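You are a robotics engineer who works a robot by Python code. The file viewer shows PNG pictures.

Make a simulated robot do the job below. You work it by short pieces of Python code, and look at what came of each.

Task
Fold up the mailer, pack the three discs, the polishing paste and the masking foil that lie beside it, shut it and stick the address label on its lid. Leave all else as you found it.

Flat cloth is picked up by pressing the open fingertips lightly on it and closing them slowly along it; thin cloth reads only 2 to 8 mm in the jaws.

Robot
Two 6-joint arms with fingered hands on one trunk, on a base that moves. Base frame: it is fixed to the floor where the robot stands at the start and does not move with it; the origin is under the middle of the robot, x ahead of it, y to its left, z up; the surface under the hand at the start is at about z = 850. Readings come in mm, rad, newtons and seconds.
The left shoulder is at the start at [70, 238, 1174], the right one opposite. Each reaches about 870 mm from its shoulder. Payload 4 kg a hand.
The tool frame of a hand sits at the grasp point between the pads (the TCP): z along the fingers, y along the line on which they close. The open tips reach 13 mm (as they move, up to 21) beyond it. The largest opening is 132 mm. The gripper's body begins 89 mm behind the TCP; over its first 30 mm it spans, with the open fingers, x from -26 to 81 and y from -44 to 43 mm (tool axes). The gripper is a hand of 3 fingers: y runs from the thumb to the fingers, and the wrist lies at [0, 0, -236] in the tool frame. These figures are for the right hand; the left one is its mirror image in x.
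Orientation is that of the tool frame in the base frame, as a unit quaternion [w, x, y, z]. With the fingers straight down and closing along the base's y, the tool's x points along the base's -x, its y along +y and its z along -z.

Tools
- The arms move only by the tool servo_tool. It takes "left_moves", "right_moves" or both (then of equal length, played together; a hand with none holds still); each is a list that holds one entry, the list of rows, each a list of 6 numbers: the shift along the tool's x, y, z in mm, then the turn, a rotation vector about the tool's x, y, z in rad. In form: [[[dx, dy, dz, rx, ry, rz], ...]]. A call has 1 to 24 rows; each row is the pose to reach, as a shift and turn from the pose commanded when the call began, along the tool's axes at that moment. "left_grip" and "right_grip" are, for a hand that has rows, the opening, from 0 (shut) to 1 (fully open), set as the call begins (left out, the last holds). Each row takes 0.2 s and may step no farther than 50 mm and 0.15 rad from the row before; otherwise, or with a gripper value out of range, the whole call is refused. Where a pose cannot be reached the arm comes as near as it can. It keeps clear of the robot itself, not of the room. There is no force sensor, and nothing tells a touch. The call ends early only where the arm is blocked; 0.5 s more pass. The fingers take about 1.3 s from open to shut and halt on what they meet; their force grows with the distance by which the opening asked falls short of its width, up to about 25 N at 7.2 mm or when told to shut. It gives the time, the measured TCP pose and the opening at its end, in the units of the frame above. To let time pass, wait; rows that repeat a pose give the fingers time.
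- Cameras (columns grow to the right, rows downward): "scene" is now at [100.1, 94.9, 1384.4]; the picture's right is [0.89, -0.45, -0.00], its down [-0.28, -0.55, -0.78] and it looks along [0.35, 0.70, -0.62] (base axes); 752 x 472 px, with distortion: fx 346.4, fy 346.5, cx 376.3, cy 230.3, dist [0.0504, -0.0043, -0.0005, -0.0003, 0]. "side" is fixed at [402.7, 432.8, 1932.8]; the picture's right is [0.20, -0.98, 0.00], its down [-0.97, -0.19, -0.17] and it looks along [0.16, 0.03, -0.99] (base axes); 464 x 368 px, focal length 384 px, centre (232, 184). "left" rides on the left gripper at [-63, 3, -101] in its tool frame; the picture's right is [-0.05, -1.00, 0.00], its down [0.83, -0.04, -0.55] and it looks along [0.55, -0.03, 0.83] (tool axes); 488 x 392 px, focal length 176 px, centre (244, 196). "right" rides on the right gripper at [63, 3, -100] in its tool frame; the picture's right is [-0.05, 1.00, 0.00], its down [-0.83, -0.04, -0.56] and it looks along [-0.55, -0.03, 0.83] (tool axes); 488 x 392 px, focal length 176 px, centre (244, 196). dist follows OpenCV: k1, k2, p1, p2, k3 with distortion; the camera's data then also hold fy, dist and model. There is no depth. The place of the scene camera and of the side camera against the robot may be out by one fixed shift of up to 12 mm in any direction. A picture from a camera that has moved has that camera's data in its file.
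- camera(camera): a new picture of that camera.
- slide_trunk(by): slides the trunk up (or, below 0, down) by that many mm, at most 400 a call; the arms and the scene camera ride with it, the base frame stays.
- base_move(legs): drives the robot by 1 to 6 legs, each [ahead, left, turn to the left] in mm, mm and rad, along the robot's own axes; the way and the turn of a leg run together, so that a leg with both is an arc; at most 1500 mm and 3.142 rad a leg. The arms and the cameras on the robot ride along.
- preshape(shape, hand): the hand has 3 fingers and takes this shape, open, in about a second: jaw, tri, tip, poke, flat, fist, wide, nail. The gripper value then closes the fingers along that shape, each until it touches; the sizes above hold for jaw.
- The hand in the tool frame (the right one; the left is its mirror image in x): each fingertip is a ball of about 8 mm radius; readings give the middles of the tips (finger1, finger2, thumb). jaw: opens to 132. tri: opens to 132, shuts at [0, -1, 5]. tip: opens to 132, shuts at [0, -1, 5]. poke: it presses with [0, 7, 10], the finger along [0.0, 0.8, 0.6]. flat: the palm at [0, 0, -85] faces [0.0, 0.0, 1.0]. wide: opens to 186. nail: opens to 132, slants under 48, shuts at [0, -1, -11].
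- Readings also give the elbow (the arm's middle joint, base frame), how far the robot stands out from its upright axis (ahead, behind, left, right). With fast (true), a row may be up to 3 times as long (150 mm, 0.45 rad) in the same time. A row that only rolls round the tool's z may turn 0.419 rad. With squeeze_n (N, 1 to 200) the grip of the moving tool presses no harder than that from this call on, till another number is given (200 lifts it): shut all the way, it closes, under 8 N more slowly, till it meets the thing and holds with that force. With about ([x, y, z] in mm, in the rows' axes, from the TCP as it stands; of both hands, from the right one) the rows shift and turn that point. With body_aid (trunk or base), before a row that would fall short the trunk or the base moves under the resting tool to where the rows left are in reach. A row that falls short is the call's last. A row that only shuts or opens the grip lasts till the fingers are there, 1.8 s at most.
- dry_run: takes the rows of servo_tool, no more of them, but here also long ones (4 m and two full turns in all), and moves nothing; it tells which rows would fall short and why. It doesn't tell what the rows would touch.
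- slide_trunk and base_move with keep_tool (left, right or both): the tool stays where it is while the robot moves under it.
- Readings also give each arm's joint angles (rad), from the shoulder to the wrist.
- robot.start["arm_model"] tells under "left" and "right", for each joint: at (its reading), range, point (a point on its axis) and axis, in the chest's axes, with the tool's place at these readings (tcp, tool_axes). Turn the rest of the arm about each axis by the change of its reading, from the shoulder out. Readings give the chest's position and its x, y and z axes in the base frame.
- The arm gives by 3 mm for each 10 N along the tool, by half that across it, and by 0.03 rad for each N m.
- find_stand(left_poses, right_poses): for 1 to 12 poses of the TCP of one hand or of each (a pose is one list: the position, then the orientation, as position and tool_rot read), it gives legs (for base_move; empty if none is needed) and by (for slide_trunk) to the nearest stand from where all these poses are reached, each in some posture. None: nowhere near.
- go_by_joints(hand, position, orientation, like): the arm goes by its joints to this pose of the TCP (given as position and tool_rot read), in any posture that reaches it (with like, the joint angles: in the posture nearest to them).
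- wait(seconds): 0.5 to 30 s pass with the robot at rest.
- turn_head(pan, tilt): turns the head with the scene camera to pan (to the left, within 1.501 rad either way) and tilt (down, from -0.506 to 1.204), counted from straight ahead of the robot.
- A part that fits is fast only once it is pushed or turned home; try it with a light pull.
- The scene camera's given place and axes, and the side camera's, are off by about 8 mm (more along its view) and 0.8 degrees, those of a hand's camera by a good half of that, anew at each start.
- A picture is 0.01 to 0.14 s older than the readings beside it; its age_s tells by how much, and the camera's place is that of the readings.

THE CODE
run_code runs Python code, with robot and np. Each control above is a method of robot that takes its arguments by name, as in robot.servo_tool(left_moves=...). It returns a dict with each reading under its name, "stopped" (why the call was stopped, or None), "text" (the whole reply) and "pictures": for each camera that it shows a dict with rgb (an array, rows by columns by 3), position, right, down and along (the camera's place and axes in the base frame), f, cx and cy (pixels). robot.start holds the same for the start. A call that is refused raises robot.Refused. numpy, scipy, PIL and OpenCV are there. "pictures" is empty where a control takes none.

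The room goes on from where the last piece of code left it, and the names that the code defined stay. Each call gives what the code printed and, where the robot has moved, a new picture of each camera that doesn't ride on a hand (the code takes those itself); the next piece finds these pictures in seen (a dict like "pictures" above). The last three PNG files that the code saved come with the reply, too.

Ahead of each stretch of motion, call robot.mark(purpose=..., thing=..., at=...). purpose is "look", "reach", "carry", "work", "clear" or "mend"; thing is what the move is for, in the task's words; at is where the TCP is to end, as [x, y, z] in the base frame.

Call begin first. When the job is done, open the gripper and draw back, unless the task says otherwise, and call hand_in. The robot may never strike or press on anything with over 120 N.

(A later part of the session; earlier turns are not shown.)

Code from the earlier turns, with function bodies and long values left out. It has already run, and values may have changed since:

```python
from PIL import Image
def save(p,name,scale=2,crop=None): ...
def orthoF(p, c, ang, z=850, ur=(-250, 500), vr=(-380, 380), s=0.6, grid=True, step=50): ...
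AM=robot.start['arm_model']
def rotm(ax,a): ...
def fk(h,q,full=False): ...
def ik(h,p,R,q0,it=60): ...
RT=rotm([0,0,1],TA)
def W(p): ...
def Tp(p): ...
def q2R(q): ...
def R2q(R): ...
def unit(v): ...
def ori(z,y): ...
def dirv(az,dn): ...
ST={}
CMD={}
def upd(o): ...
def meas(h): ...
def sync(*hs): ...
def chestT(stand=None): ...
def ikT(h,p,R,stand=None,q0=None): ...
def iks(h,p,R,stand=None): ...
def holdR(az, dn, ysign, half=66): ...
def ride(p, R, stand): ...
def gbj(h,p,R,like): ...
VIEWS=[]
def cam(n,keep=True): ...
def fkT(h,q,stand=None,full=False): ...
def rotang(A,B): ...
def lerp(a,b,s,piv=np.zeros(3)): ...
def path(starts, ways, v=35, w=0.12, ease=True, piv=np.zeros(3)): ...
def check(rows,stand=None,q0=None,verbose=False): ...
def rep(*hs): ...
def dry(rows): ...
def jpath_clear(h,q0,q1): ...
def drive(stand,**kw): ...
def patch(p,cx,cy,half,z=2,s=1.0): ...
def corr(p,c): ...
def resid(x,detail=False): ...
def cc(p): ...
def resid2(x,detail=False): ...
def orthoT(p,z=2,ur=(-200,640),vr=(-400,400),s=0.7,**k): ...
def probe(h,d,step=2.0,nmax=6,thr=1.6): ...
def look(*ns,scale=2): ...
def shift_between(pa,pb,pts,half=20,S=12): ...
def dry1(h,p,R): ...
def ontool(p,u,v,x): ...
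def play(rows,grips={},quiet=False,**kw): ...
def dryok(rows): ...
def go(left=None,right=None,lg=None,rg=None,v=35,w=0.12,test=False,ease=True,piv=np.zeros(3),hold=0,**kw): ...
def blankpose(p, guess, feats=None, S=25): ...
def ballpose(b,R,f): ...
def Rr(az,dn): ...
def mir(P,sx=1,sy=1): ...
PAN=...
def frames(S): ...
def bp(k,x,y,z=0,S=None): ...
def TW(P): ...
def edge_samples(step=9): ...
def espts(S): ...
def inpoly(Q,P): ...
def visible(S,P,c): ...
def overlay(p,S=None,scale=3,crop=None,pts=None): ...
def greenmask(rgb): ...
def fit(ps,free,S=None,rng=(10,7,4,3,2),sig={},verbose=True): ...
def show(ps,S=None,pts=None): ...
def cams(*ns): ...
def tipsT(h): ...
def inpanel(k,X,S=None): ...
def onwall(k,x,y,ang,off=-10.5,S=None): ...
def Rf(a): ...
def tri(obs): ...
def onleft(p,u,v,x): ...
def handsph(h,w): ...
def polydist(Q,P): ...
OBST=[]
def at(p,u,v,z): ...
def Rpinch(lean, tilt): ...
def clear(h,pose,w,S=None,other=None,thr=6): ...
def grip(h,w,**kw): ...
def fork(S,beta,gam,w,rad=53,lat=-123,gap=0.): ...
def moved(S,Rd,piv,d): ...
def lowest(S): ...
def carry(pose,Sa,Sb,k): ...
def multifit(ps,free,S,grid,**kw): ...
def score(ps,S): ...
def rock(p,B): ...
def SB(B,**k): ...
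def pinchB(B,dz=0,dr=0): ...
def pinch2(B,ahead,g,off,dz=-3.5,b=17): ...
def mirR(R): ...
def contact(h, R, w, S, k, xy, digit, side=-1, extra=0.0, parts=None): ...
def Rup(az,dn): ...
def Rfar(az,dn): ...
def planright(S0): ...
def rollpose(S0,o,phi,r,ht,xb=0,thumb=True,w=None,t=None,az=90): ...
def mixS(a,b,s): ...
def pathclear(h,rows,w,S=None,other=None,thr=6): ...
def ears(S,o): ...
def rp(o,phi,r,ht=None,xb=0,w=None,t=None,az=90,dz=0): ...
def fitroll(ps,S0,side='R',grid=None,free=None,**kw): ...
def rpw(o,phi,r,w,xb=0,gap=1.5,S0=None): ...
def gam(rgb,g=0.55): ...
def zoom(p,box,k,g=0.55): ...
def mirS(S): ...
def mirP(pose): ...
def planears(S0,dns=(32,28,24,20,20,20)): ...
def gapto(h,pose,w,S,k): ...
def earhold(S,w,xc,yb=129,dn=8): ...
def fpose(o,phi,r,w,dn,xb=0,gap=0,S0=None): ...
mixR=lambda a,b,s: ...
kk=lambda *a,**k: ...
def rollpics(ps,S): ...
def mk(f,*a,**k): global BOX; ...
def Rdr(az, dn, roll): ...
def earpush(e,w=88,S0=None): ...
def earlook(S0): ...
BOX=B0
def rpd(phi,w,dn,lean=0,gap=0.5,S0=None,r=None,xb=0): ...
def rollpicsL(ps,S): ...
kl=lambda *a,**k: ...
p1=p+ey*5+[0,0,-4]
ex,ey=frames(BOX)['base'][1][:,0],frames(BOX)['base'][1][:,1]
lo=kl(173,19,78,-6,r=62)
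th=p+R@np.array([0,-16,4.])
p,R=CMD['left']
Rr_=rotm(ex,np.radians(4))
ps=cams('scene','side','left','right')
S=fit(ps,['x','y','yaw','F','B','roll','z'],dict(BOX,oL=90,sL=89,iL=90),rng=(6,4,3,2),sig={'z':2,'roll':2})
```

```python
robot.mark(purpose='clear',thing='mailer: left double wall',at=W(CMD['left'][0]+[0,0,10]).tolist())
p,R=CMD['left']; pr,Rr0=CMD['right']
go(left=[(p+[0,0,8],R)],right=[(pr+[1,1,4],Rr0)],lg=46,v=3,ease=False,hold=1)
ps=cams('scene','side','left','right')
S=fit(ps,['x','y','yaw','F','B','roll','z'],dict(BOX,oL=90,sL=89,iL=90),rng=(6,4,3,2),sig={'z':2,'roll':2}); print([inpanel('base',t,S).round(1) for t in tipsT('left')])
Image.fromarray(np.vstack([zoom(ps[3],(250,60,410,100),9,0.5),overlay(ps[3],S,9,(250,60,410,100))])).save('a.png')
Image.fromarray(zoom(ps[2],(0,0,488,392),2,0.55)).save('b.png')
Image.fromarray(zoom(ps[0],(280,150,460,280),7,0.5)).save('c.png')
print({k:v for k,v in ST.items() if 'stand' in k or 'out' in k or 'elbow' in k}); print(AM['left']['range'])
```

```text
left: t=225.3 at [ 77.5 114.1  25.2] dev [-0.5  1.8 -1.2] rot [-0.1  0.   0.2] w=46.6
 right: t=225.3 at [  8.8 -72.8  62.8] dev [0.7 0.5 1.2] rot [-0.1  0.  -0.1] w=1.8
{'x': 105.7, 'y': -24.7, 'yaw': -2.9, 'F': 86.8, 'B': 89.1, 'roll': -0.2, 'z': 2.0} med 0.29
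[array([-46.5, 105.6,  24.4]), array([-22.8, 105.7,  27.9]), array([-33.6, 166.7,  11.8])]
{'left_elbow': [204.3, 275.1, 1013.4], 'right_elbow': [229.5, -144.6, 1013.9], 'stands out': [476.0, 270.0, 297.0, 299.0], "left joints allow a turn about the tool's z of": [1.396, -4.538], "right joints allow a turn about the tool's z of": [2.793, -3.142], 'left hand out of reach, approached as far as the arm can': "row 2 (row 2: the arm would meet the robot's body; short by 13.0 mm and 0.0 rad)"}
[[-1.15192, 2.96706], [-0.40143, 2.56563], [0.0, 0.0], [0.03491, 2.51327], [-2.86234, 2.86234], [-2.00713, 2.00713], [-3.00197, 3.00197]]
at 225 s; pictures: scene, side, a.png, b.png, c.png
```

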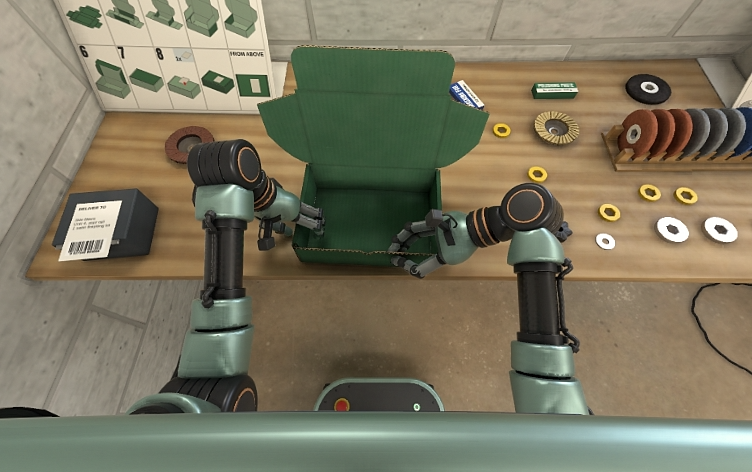

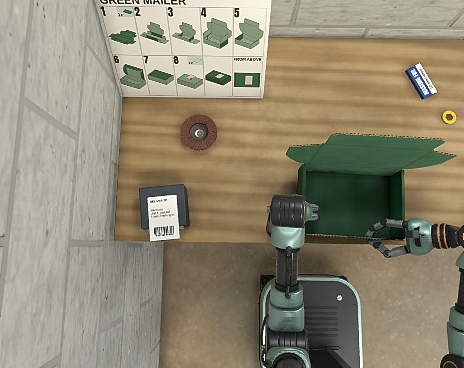

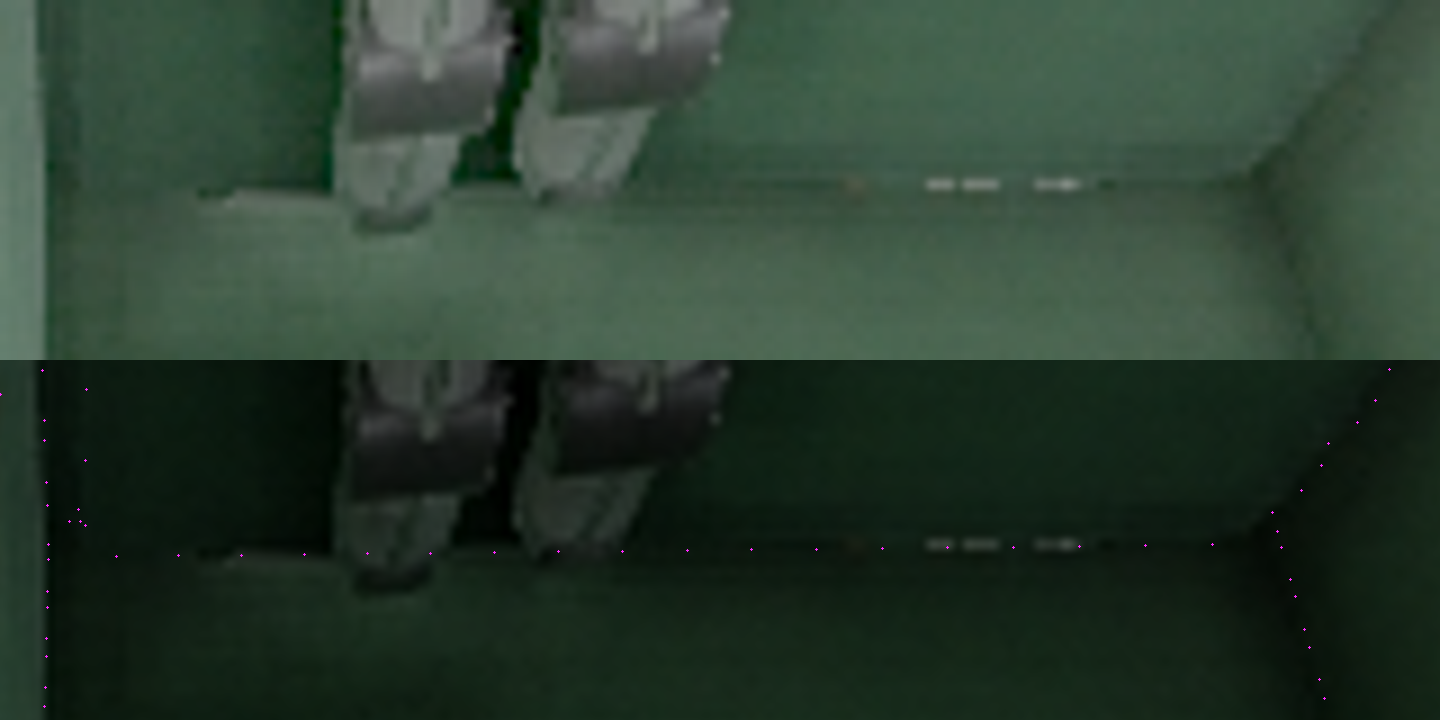

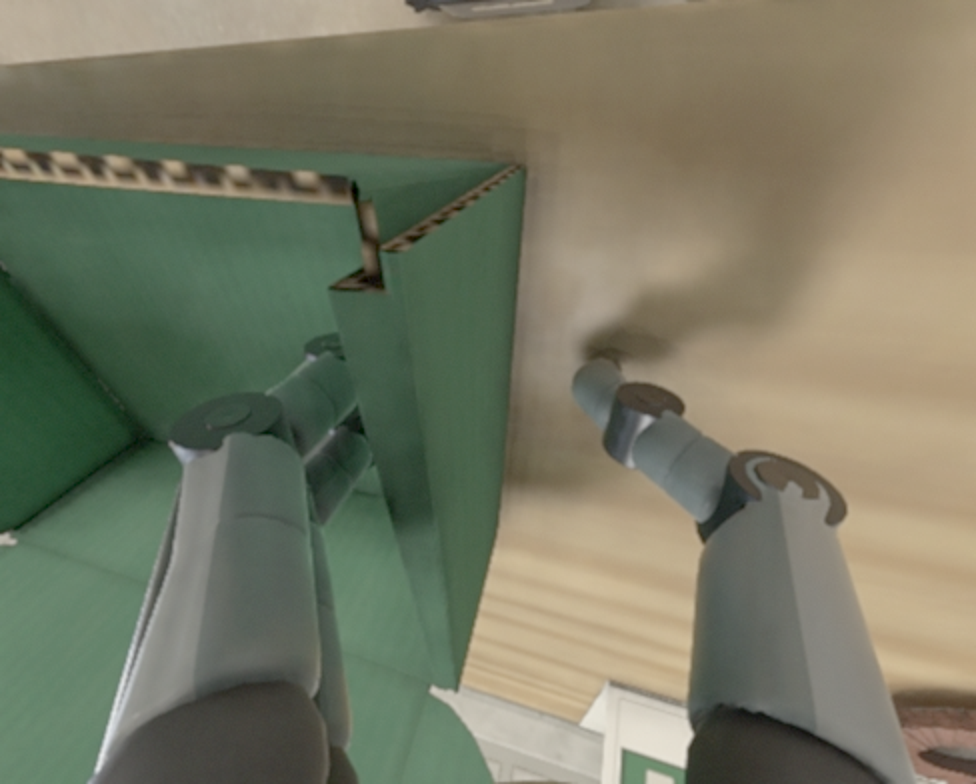

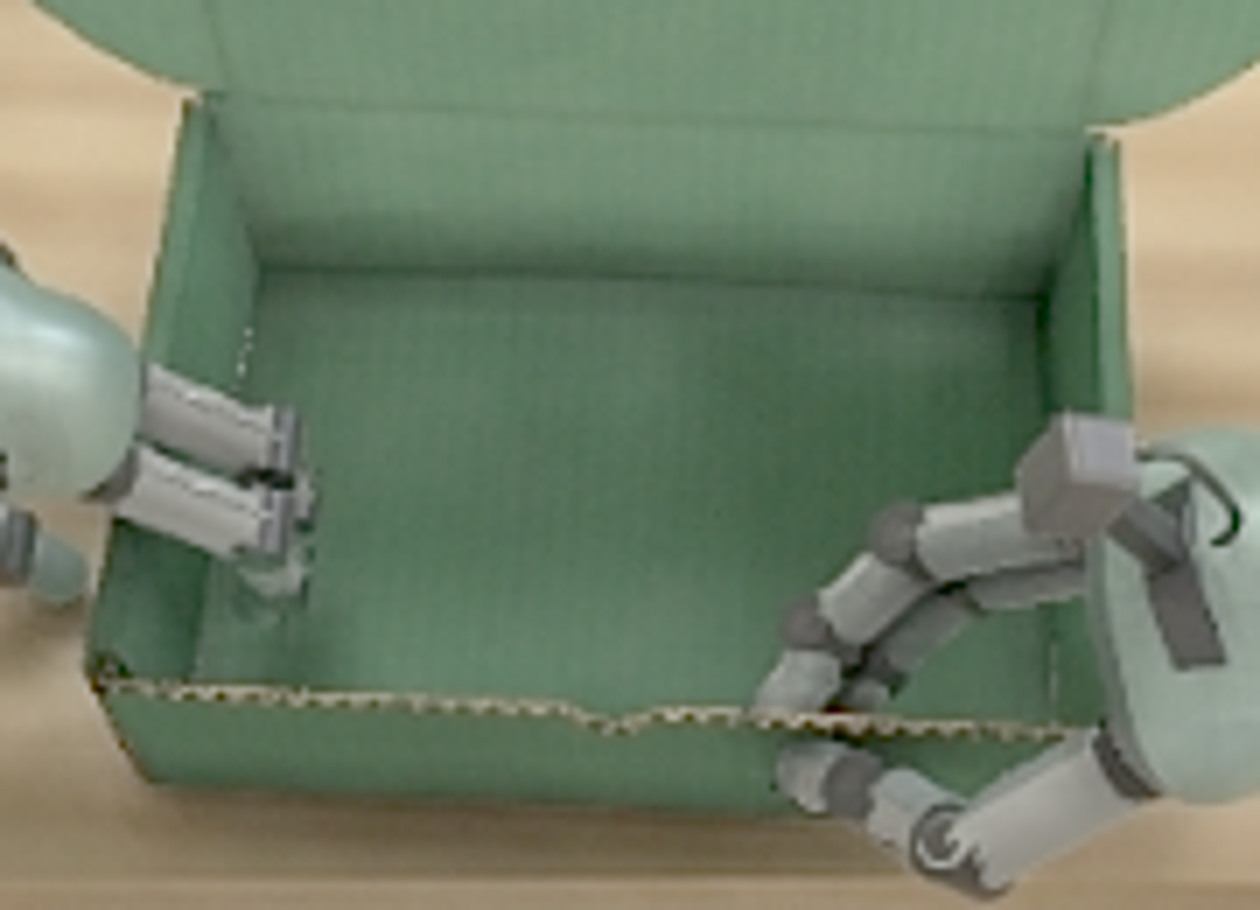

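```python
BOX.update(S); BOX.update(z=1.9,roll=0,oL=90,sL=90,iL=89,oR=90,sR=90,iR=89,eFL=90,eBL=90)
def RL(az,dn): return ori(dirv(az,dn),(-np.sin(np.radians(az)),np.cos(np.radians(az)),0))
print(ST['left_joint angles'])
q,e=ikT('left',(303,390,12),RL(15,70),None,np.array([0.9,0.5,0,0.6,0,-1,0])); print(q.round(2),e)
Image.fromarray(zoom(ps[0],(440,50,752,260),4,0.9)).save('a.png')
```

```text
[0.079, -0.073, 0.0, 1.876, 0.183, -1.859, -1.564]
[ 0.72  0.33  0.    0.8   0.23 -1.19  1.61] 0.22445522842631213
at 225 s; pictures: a.png
```

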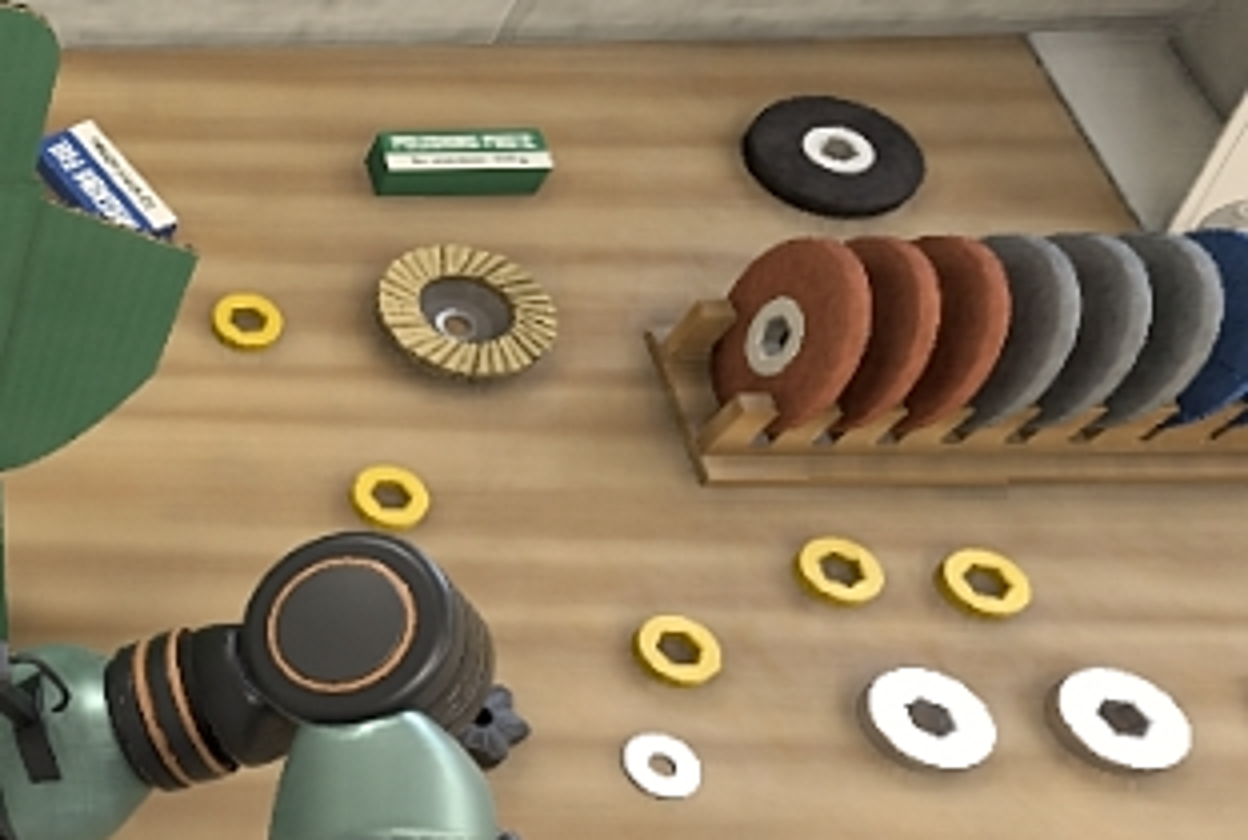

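```python
import inspect
print(BOX); print(PAN); print(OBST)
L=look('scene','side')
```

```text
{'x': np.float64(105.74000567481608), 'y': np.float64(-24.726635245738393), 'z': 1.9, 'yaw': np.float64(-2.8944065661165816), 'pitch': 0, 'roll': 0, 'F': np.float64(86.8217802929837), 'B': np.float64(89.12583768005129), 'lid': np.float64(-0.7576112044027601), 'tuck': 0, 'eFL': 90, 'eBL': 90, 'wL': 0.0, 'oL': 90, 'sL': 90, 'iL': 89, 'eFR': 90, 'eBR': 90, 'wR': 0.0, 'oR': 90, 'sR': 90, 'iR': 89}
{'base': (None, None, None, [(-89, -133), (89, -133), (89, 133), (-89, 133)]), 'F': ('base', (-89, 0), (0, 1, 0), [(-89, -130), (-89, 130), (-167, 130), (-167, -130)]), 'B': ('base', (89, 0), (0, -1, 0), [(89, -130), (89, 130), (167, 130), (167, -130)]), 'lid': ('B', (167, 0), (0, -1, 0), [(167, -123), (167, 123), (343, 123), (343, -123)]), 'tuck': ('lid', (343, 0), (0, -1, 0), [(343, -117), (343, 117), (399, 117), (410, 112), (415, 100), (415, -100), (410, -112), (399, -117)]), 'eFL': ('F', (0, 130), (1, 0, 0), [(-93, 130), (-93, 213), (-95, 215), (-149, 215), (-161, 190), (-165, 130)]), 'eBL': ('B', (0, 130), (1, 0, 0), [(93, 130), (93, 213), (95, 215), (149, 215), (161, 190), (165, 130)]), 'wL': ('lid', (0, 123), (1, 0, 0), [(169, 123), (173, 138), (185, 155), (210, 174), (243, 190.5), (312, 190.5), (336, 123)]), 'oL': ('base', (0, 133), (1, 0, 0), [(-90.5, 133), (90.5, 133), (90.5, 211), (-90.5, 211)]), 'sL': ('oL', (0, 211), (1, 0, 0), [(-86.5, 211), (86.5, 211), (86.5, 217.5), (-86.5, 217.5)]), 'iL': ('sL', (0, 217.5), (1, 0, 0), [(-86, 217.5), (86, 217.5), (83.5, 295), (-83.5, 295)]), 'eFR': ('F', (0, -130), (-1, 0, 0), [(-93, -130), (-93, -213), (-95, -215), (-149, -215), (-161, -190), (-165, -130)]), 'eBR': ('B', (0, -130), (-1, 0, 0), [(93, -130), (93, -213), (95, -215), (149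, -215), (161, -190), (165, -130)]), 'wR': ('lid', (0, -123), (-1, 0, 0), [(169, -123), (173, -138), (185, -155), (210, -174), (243, -190.5), (312, -190.5), (336, -123)]), 'oR': ('base', (0, -133), (-1, 0, 0), [(-90.5, -133), (90.5, -133), (90.5, -211), (-90.5, -211)]), 'sR': ('oR', (0, -211), (-1, 0, 0), [(-86.5, -211), (86.5, -211), (86.5, -217.5), (-86.5, -217.5)]), 'iR': ('sR', (0, -217.5), (-1, 0, 0), [(-86, -217.5), (86, -217.5), (83.5, -295), (-83.5, -295)])}
[('knob', np.float64(85.0), np.float64(-401.0), 28, 28), ('y1', np.float64(234.0), np.float64(-396.0), 22, 16), ('y2', np.float64(362.0), np.float64(-336.0), 22, 16), ('y3', np.float64(135.0), np.float64(-521.0), 22, 16), ('washer', np.float64(69.0), np.float64(-496.0), 18, 12), ('red', np.float64(303.0), np.float64(390.0), 52, 26), ('tan', np.float64(358.0), np.float64(-459.0), 52, 28), ('black', np.float64(491.0), np.float64(-716.0), 52, 18), ('foil', np.float64(467.0), np.float64(-257.0), 55, 26), ('paste', np.float64(480.0), np.float64(-475.0), 55, 36), ('rack0', np.float64(289.0), np.float64(-610.0), 60, 115), ('printer', np.float64(102.0), np.float64(477.0), 80, 78), ('label', 35.0, 477.0, 45, 76)]
at 225 s; pictures: a.png, b.png
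```

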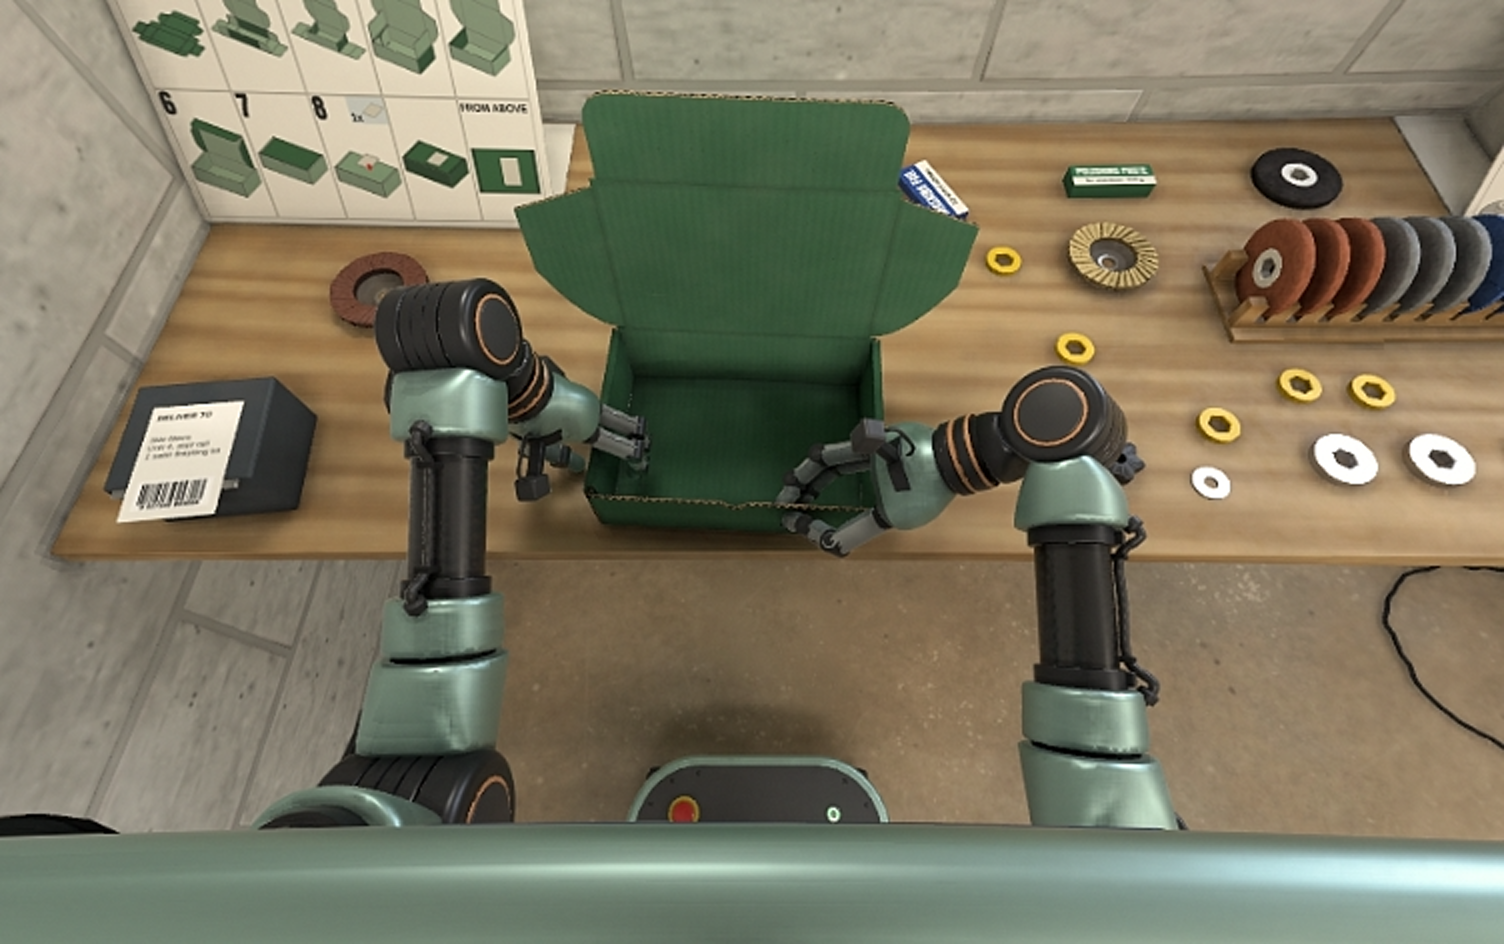

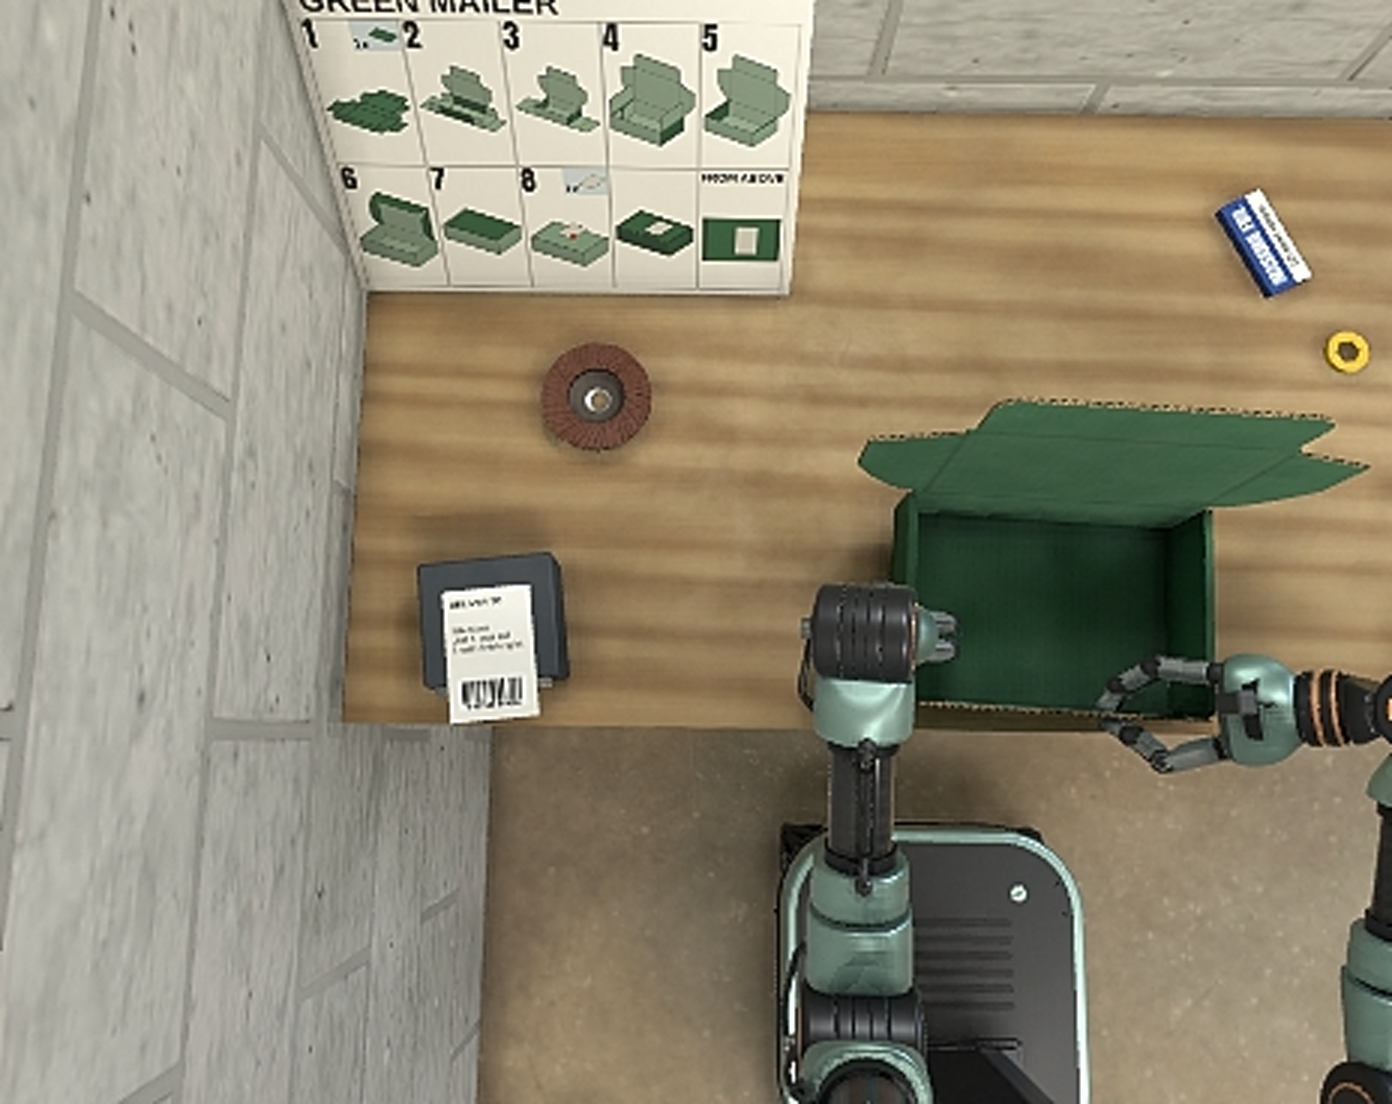

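```python
seenaz=[]
for i,p in enumerate(VIEWS):
    if p['name']=='scene':
        a=RT.T@np.array(p['along']); az=np.degrees(np.arctan2(a[1],a[0])); dn=np.degrees(np.arcsin(-a[2])); pos=Tp(p['position']).round(0)
        key=(round(az/5),round(dn/5),tuple((pos/60).round()))
        if key not in seenaz: seenaz.append(key); print(i,round(az),round(dn),pos)
p=L['scene']
for u,v in((692,300),(700,330),(752,372),(720,285)): print('cable',at(p,u,v,-850))
print('table back right',at(p,698,60,0),at(p,735,105,0), 'base front',at(p,380,380,-600),at(p,380,380,-500))
```

```text
2 -11 40 [-346.  -91.  688.]
5 0 62 [-234.   -1.  654.]
59 0 62 [-190.  -99.  654.]
209 0 62 [-246.  -48.  654.]
cable [  204. -1385.  -850.]
cable [   79. -1364.  -850.]
cable [  -75. -1486.  -850.]
cable [  272. -1527.  -850.]
table back right [ 604. -885.    0.] [ 440. -907.    0.] base front [-150.  -51. -600.] [-157.  -50. -500.]
at 225 s; pictures: none, as the robot has not moved
```

```python
save(VIEWS[2],'a.png',2); save(VIEWS[59],'b.png',2)
save(L['scene'],'c.png',5,(430,50,752,260))
```

```text
at 225 s; pictures: a.png, b.png, c.png
```

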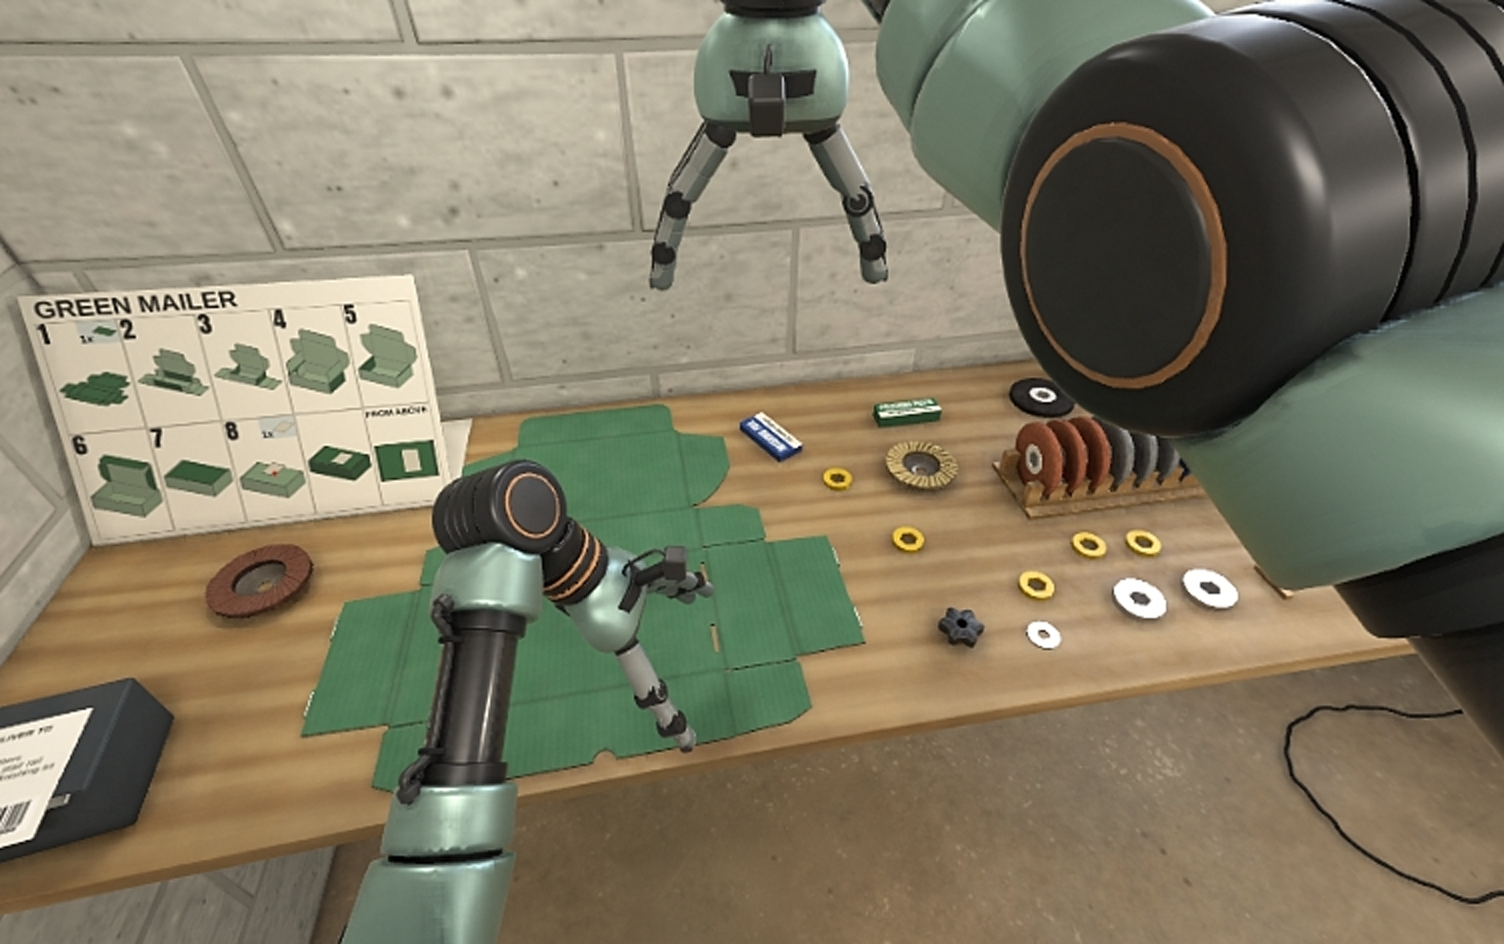

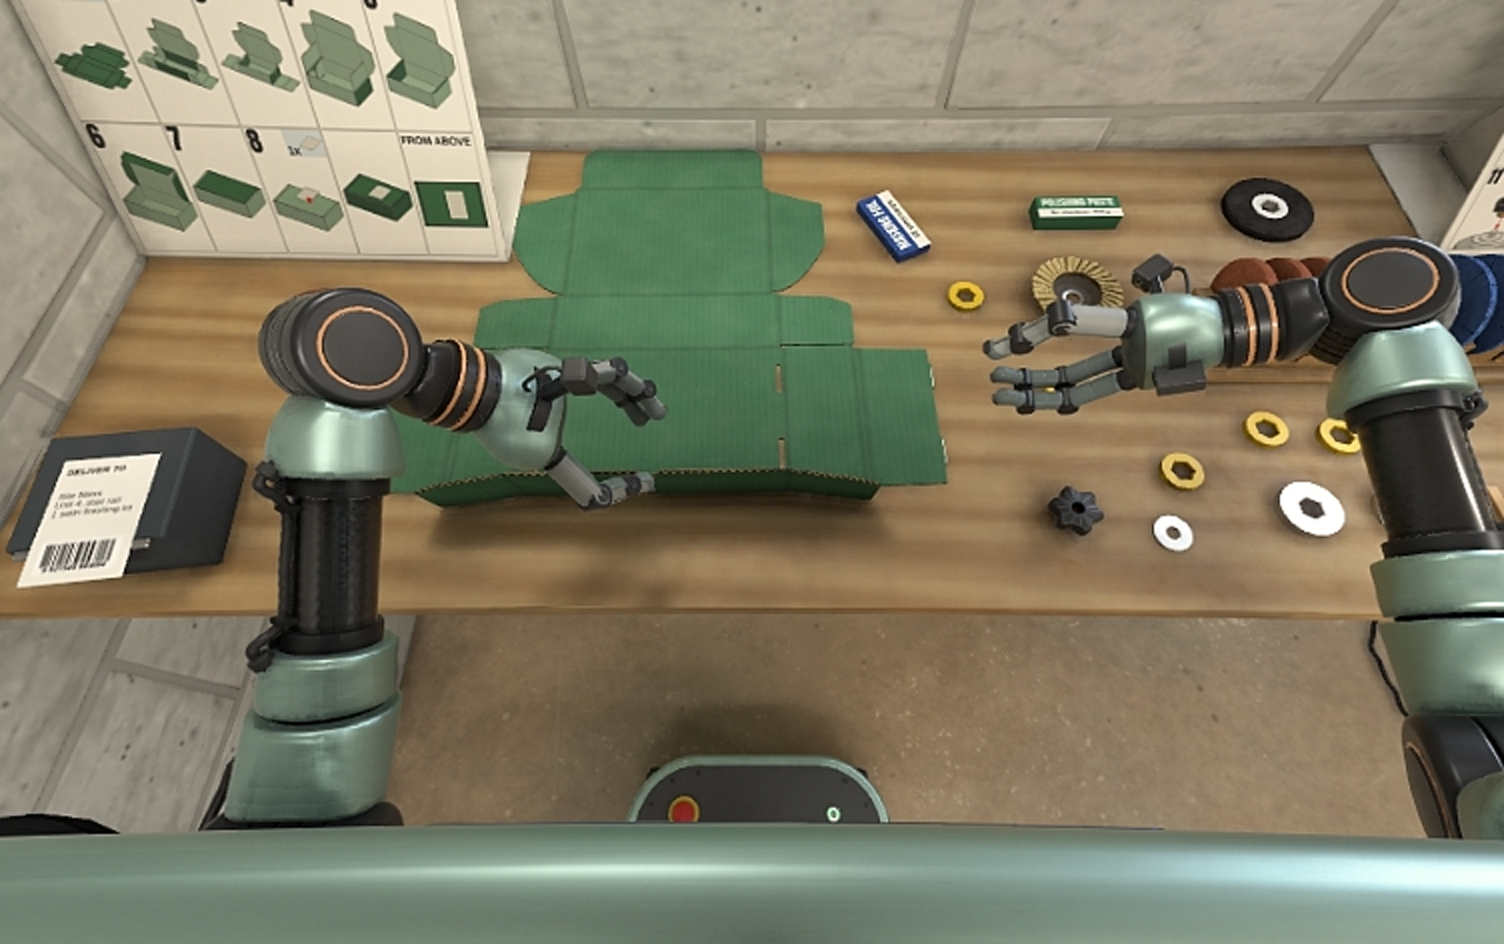

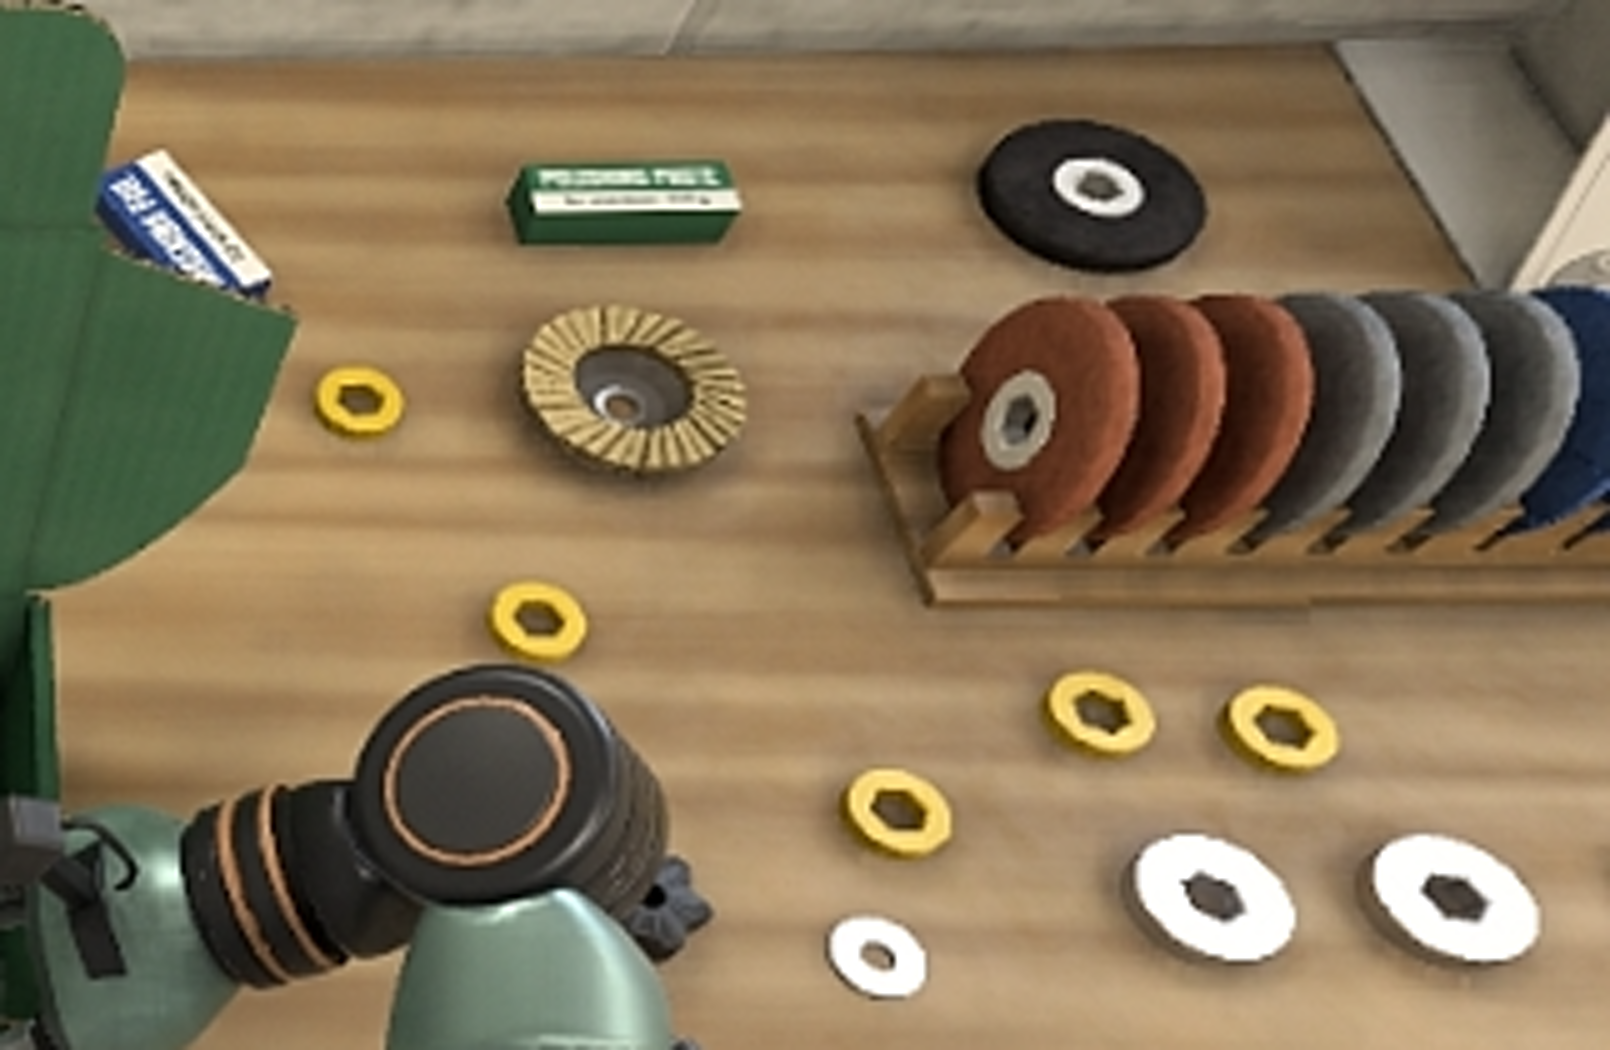

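```python
def bpt(x,y,z): return bp('base',x,y,z)
rgL=np.array(AM['left']['range'])
def qual(p,R,stand,q0=[0.5,0.3,0,1.0,0.2,-1.3,1.5]):
    q,e=ikT('left',p,R,stand,q0)
    m=min(q[1]+0.13,q[3]-0.3,2.0-abs(q[5]),3.0-abs(q[6]),q[0]+1.1)
    return (m if e<1.5 else -1-e/100),q
targets={'box_disc':(bpt(0,58,12),RL(87,77)),'box_disc_up':(bpt(0,58,130),RL(87,77)),'box_paste':(bpt(0,-82,14),RL(87,78)),'box_paste_up':(bpt(0,-82,130),RL(87,78)),
 'box_foil':(bpt(0,-32,10),RL(-3,78)),'foil':((467,-257,10),RL(28,78)),'paste':((480,-475,14),RL(0,78)),'tan':((358,-459,12),RL(5,77)),'black':((491,-716,6),RL(-10,78)),'black_up':((491,-716,150),RL(-10,78))}
res=[]
for X in(-230,-200,-170):
  for Y in(-440,-500,-560,-620,-680):
    for hd in(-45,-35,-25,-15):
        st=(X,Y,1330,hd); ms={k:qual(*v,st)[0] for k,v in targets.items()}
        res.append((min(ms.values()),st,min(ms,key=ms.get)))
res.sort(key=lambda r:-r[0])
for r in res[:14]: print(round(r[0],2),r[1:])
print(meas('left')[1].round(2),meas('right')[1].round(2))
```

```text
-3.83 ((-230, -440, 1330, -15), 'box_disc_up')
-3.94 ((-230, -500, 1330, -15), 'box_disc')
-4.03 ((-200, -440, 1330, -15), 'box_disc_up')
-4.21 ((-170, -440, 1330, -15), 'box_disc_up')
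-4.22 ((-230, -560, 1330, -15), 'box_foil')
-4.69 ((-200, -500, 1330, -15), 'box_disc')
-4.71 ((-230, -620, 1330, -15), 'box_disc_up')
-4.87 ((-230, -440, 1330, -25), 'box_disc_up')
-4.96 ((-170, -500, 1330, -15), 'box_disc')
-5.04 ((-200, -620, 1330, -15), 'box_disc_up')
-5.08 ((-200, -560, 1330, -25), 'box_disc_up')
-5.09 ((-170, -440, 1330, -25), 'box_disc_up')
-5.09 ((-230, -560, 1330, -25), 'box_disc_up')
-5.16 ((-230, -680, 1330, -15), 'box_disc_up')
[[ 0.99 -0.07  0.09]
 [-0.04 -0.97 -0.25]
 [ 0.1   0.24 -0.96]] [[-0.01  1.   -0.01]
 [ 0.63  0.02  0.78]
 [ 0.78 -0.   -0.63]]
at 225 s; pictures: none, as the robot has not moved
```

```python
print(AM['left']['point'],AM['left']['axis'],AM['left']['at'])
def qual(p,R,stand):
    best=(-9,None)
    for q0 in([0.5,0.3,0,1.0,0.2,-1.3,1.5],[0.0,0.9,0,1.4,1.0,-1.3,0],[0.0,0.9,0,1.4,0.8,-1.3,2]):
        q,e=ikT('left',p,R,stand,q0)
        m=min(q[1]+0.13,q[3]-0.3,2.0-abs(q[5]),3.0-abs(q[6]),q[0]+1.1) if e<1.5 else -1-e/100
        if m>best[0]: best=(m,q)
        if m>0.1: break
    return best
for st in[(-170,-620,1330,0),(-170,-600,1330,-10),(-200,-480,1330,-35),(-170,-500,1330,-20)]:
    print(st)
    for k,v in targets.items():
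        m,q=qual(*v,st); print('  ',k,round(m,2),q.round(2))
```

```text
[[67.0, 166.1, 0.9], [67.0, 235.9, 1.0], [58.1, 306.6, 65.6], [66.9, 471.5, 220.4], [171.7, 463.8, 227.7], [375.9, 404.1, 200.4], [376.1, 404.2, 145.4]] [[0.0, -1.0, -0.0015], [0.9906, -0.0002, 0.137], [0.0, 0.0, 0.0], [0.1008, 0.6781, -0.728], [-0.9521, 0.278, 0.1271], [0.2807, 0.9598, 0.0029], [-0.0042, -0.0018, 1.0]] [0.13491, 2.31448, 0.0, 1.95843, -0.82711, 1.43972, -1.28631]
(-170, -620, 1330, 0)
   box_disc -1.94 [-0.52  1.25  0.    1.6   1.07 -1.09  3.  ]
   box_disc_up -2.89 [-0.6   1.74  0.    1.87  1.45 -1.07  3.  ]
   box_paste -2.35 [-0.81  1.5   0.    2.03  0.97 -0.99  3.  ]
   box_paste_up -2.96 [-0.6   1.78  0.    2.24  1.35 -1.15  3.  ]
   box_foil -1.97 [-0.63  1.22  0.    1.75  1.25 -0.92  1.61]
   foil 0.33 [ 0.64  0.2   0.    0.99  0.08 -1.45  1.95]
   paste -0.05 [ 0.67 -0.18  0.    0.97 -0.16 -1.44  1.67]
   tan -0.11 [ 0.22 -0.24  0.    1.63 -0.26 -1.62  1.64]
   black -1.93 [ 0.9  -0.4   0.    0.43 -0.36 -1.19  1.91]
   black_up -2.09 [ 1.16 -0.4   0.    0.41 -0.27 -1.42  1.89]
(-170, -600, 1330, -10)
   box_disc -3.85 [-1.15  1.71  0.    1.87  1.38 -0.38  3.  ]
   box_disc_up -4.24 [-0.77  1.52  0.    2.01  1.23 -1.12  2.98]
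   box_paste -3.35 [-1.06  1.61  0.    2.15  1.08 -0.78  3.  ]
   box_paste_up -3.93 [-0.71  1.75  0.    2.38  1.39 -1.23  3.  ]
   box_foil -3.57 [-0.96  1.55  0.    1.96  1.31 -0.39  1.93]
   foil 0.48 [ 0.43  0.42  0.    1.25  0.27 -1.52  2.1 ]
   paste 0.11 [ 0.52 -0.02  0.    1.22 -0.05 -1.54  1.75]
   tan 0.06 [ 0.12 -0.07  0.    1.78 -0.13 -1.68  1.81]
   black -1.13 [ 0.92 -0.37  0.    0.43 -0.3  -1.19  1.95]
   black_up -1.21 [ 0.97 -0.4   0.    0.78 -0.31 -1.59  1.87]
(-200, -480, 1330, -35)
   box_disc -4.44 [-1.15  1.64  0.    2.3   1.12 -0.73 -2.01]
   box_disc_up -3.47 [-1.15  1.74  0.    2.51  0.96 -1.41 -1.14]
   box_paste -3.36 [-1.08  1.45  0.    2.48  0.43 -1.12 -1.44]
   box_paste_up -2.37 [-1.15  1.77  0.    2.51  0.86 -1.47 -0.97]
   box_foil -3.87 [-1.15  1.55  0.    2.51 -0.16 -1.56  3.  ]
   foil 0.33 [-0.07  0.92  0.    1.54  0.73 -1.39  2.67]
   paste 0.4 [ 0.35  0.33  0.    1.42  0.21 -1.6   2.12]
   tan 0.28 [-0.01  0.27  0.    1.9   0.13 -1.72  2.32]
   black -0.11 [ 1.08 -0.08  0.    0.19 -0.16 -1.09  2.14]
   black_up 0.03 [ 0.96 -0.1   0.    0.88 -0.16 -1.66  2.05]
(-170, -500, 1330, -20)
   box_disc -3.67 [-0.95  1.27  0.    2.17  1.13 -1.08 -2.5 ]
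   box_disc_up -2.85 [-1.    1.53  0.    2.39  0.79 -1.59 -1.75]
   box_paste -2.03 [-1.15  1.9   0.    2.36  0.54 -0.91 -1.38]
   box_paste_up -2.09 [-0.94  1.46  0.    2.51  0.86 -1.7  -1.64]
   box_foil -3.32 [-1.15  1.55  0.    2.37 -0.07 -0.99  3.  ]
   foil 0.4 [ 0.25  0.47  0.    1.48  0.32 -1.6   2.35]
   paste 0.11 [ 0.48 -0.02  0.    1.3  -0.09 -1.58  1.92]
   tan -0.02 [ 0.09 -0.15  0.    1.81 -0.24 -1.69  1.95]
   black -1.3 [ 0.94 -0.33  0.    0.43 -0.3  -1.21  2.11]
   black_up -0.24 [ 1.11 -0.37  0.    0.55 -0.26 -1.5   2.06]
at 225 s; pictures: none, as the robot has not moved
```

```python
L1,L2=322.,317.
def arm(h,p,z,stand):
    # analytic: returns margin, (q1,q2,e,pitch), elbow(T)
    c,Rc=chestT(stand); s=1 if h=='left' else -1
    S=np.array([67,s*236,1.]); w=Rc.T@(np.asarray(p,float)-236*z-c)-S; w[1]*=s; d=np.linalg.norm(w)
    if d>634: return -(d-620)/100,None,None
    e=np.arccos(np.clip((d*d-L1*L1-L2*L2)/(2*L1*L2),-1,1)); a=L1+L2*np.cos(e); b=L2*np.sin(e)
    if abs(w[1])>a*0.999: return -0.2-(abs(w[1])-a)/100,None,None
    q2=np.arcsin(w[1]/a); q1=np.arctan2(w[0],-w[2])-np.arctan2(b,a*np.cos(q2))
    el=L1*np.array([np.sin(q1)*np.cos(q2),np.sin(q2),-np.cos(q1)*np.cos(q2)]); f=(w-el)/L2; zz=Rc.T@z; zz[1]*=s
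    pit=np.arccos(f@zz); el[1]*=s
    return min((622-d)/100+0.05,q2+0.14,1.15-q2,1.97-pit,q1+1.05,2.45-e),(q1,q2,e,pit),c+Rc@(el+S)
p,R=meas('left'); print(arm('left',p,R[:,2],None)); p,R=meas('right'); print(arm('right',p,R[:,2],None))
def item_ok(h,stand,pick,azs,place,pazs,dns,stand2=None):
    best=(-9,)
    for dn in dns:
        m1=max((min(arm(h,np.array(pick)+[0,0,u],dirv(az,dn),stand)[0] for u in(0,70)),az) for az in azs) if pick is not None else (9,0)
        m2=max((min(arm(h,np.array(place)+[0,0,u],dirv(az,dn),stand2 or stand)[0] for u in(0,105)),az) for az in pazs) if place is not None else (9,0)
        m=min(m1[0],m2[0])
        if m>best[0]: best=(round(m,2),dn,m1[1],m2[1])
    return best
AZ=list(range(-90,91,30))
def evalB(st):
    return dict(tan=item_ok('left',st,(358,-459,12),AZ,bpt(0,55,30),AZ,(72,80)),
      paste=item_ok('left',st,(480,-475,14),(0,-90),bpt(0,-85,14),(87,-3),(60,70,80)),
      foil=item_ok('left',st,(467,-257,10),(28,-62),bpt(0,-30,10),(87,-3),(60,70,80)),
      black=item_ok('right',st,(491,-716,6),AZ,None,AZ,(72,80)))
res=[]
for X in(-200,-170):
  for Y in range(-680,-440,30):
    for hd in(-20,-10,0,10,20):
      for Z in(1290,1330,1380):
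        st=(X,Y,Z,hd); r=evalB(st); res.append((min(r[k][0] for k in('tan','paste','foil')),st,r))
res.sort(key=lambda r:-r[0])
for r in res[:6]: print(r)
def evalE(st):
    return dict(tan=item_ok('right',st,(358,-459,12),AZ,bpt(0,-15,30),AZ,(72,80)),
      paste=item_ok('right',st,(480,-475,14),(0,-90),bpt(0,-92,14),(87,),(50,60,70,80)))
res2=[]
for X in(-260,-230,-200,-170):
  for Y in range(-100,260,30):
    for hd in(-20,-10,0,10,20,30):
      for Z in(1290,1330,1380,1430):
        st=(X,Y,Z,hd); r=evalE(st); res2.append((min(r[k][0] for k in r),st,r))
res2.sort(key=lambda r:-r[0])
for r in res2[:6]: print(r)
```

```text
(np.float64(0.08373070349947603), (np.float64(0.1739086733458951), np.float64(-0.05626929650052398), np.float64(1.681570275080242), np.float64(1.7585519053829277)), array([-247.56368462,  170.91887777,  164.42874469]))
(np.float64(0.04040589642306418), (np.float64(0.008753149565125518), np.float64(-0.09959410357693584), np.float64(1.7251627151354403), np.float64(1.6987482391172788)), array([-300.68464   , -250.91233203,  160.80964201]))
(np.float64(-0.11), (-200, -680, 1290, 10), {'tan': (np.float64(0.05), 72, -90, -60), 'paste': (np.float64(-0.11), 70, 0, 87), 'foil': (np.float64(0.14), 60, 28, 87), 'black': (np.float64(0.09), 72, 60, 0)})
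(np.float64(-0.11), (-200, -680, 1330, 10), {'tan': (np.float64(0.05), 72, -90, 90), 'paste': (np.float64(-0.11), 70, 0, 87), 'foil': (np.float64(0.14), 60, 28, 87), 'black': (np.float64(0.09), 72, 60, 0)})
(np.float64(-0.11), (-170, -680, 1380, 10), {'tan': (np.float64(0.06), 72, -90, 90), 'paste': (np.float64(-0.11), 70, 0, 87), 'foil': (np.float64(0.16), 60, 28, 87), 'black': (np.float64(0.08), 72, 60, 0)})
(np.float64(-0.12), (-170, -680, 1330, 10), {'tan': (np.float64(0.02), 72, -90, -60), 'paste': (np.float64(-0.12), 70, 0, 87), 'foil': (np.float64(0.05), 60, 28, 87), 'black': (np.float64(0.09), 72, 90, 0)})
(np.float64(-0.13), (-200, -620, 1380, 0), {'tan': (np.float64(-0.13), 72, -90, -90), 'paste': (np.float64(-0.05), 60, 0, 87), 'foil': (np.float64(-0.07), 60, 28, 87), 'black': (np.float64(-0.23), 72, 0, 0)})
(np.float64(-0.15), (-170, -680, 1290, 10), {'tan': (np.float64(0.02), 72, -60, -90), 'paste': (np.float64(-0.15), 60, 0, 87), 'foil': (np.float64(-0.13), 60, 28, 87), 'black': (np.float64(0.11), 72, 90, 0)})
(np.float64(0.1), (-230, -40, 1430, 30), {'tan': (np.float64(0.1), 72, -90, 90), 'paste': (np.float64(0.14), 50, 0, 87)})
(np.float64(0.07), (-230, -10, 1430, 30), {'tan': (np.float64(0.13), 72, -90, 90), 'paste': (np.float64(0.07), 50, 0, 87)})
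(np.float64(0.07), (-200, 20, 1380, 20), {'tan': (np.float64(0.07), 72, -90, 90), 'paste': (np.float64(0.09), 70, 0, 87)})
(np.float64(0.07), (-200, 20, 1430, 20), {'tan': (np.float64(0.08), 72, -90, 90), 'paste': (np.float64(0.07), 50, 0, 87)})
(np.float64(0.05), (-200, -10, 1430, 30), {'tan': (np.float64(0.05), 72, -90, 90), 'paste': (np.float64(0.07), 70, 0, 87)})
(np.float64(0.04), (-260, -70, 1430, 30), {'tan': (np.float64(0.04), 72, -90, 90), 'paste': (np.float64(0.15), 50, 0, 87)})
at 225 s; pictures: none, as the robot has not moved
```

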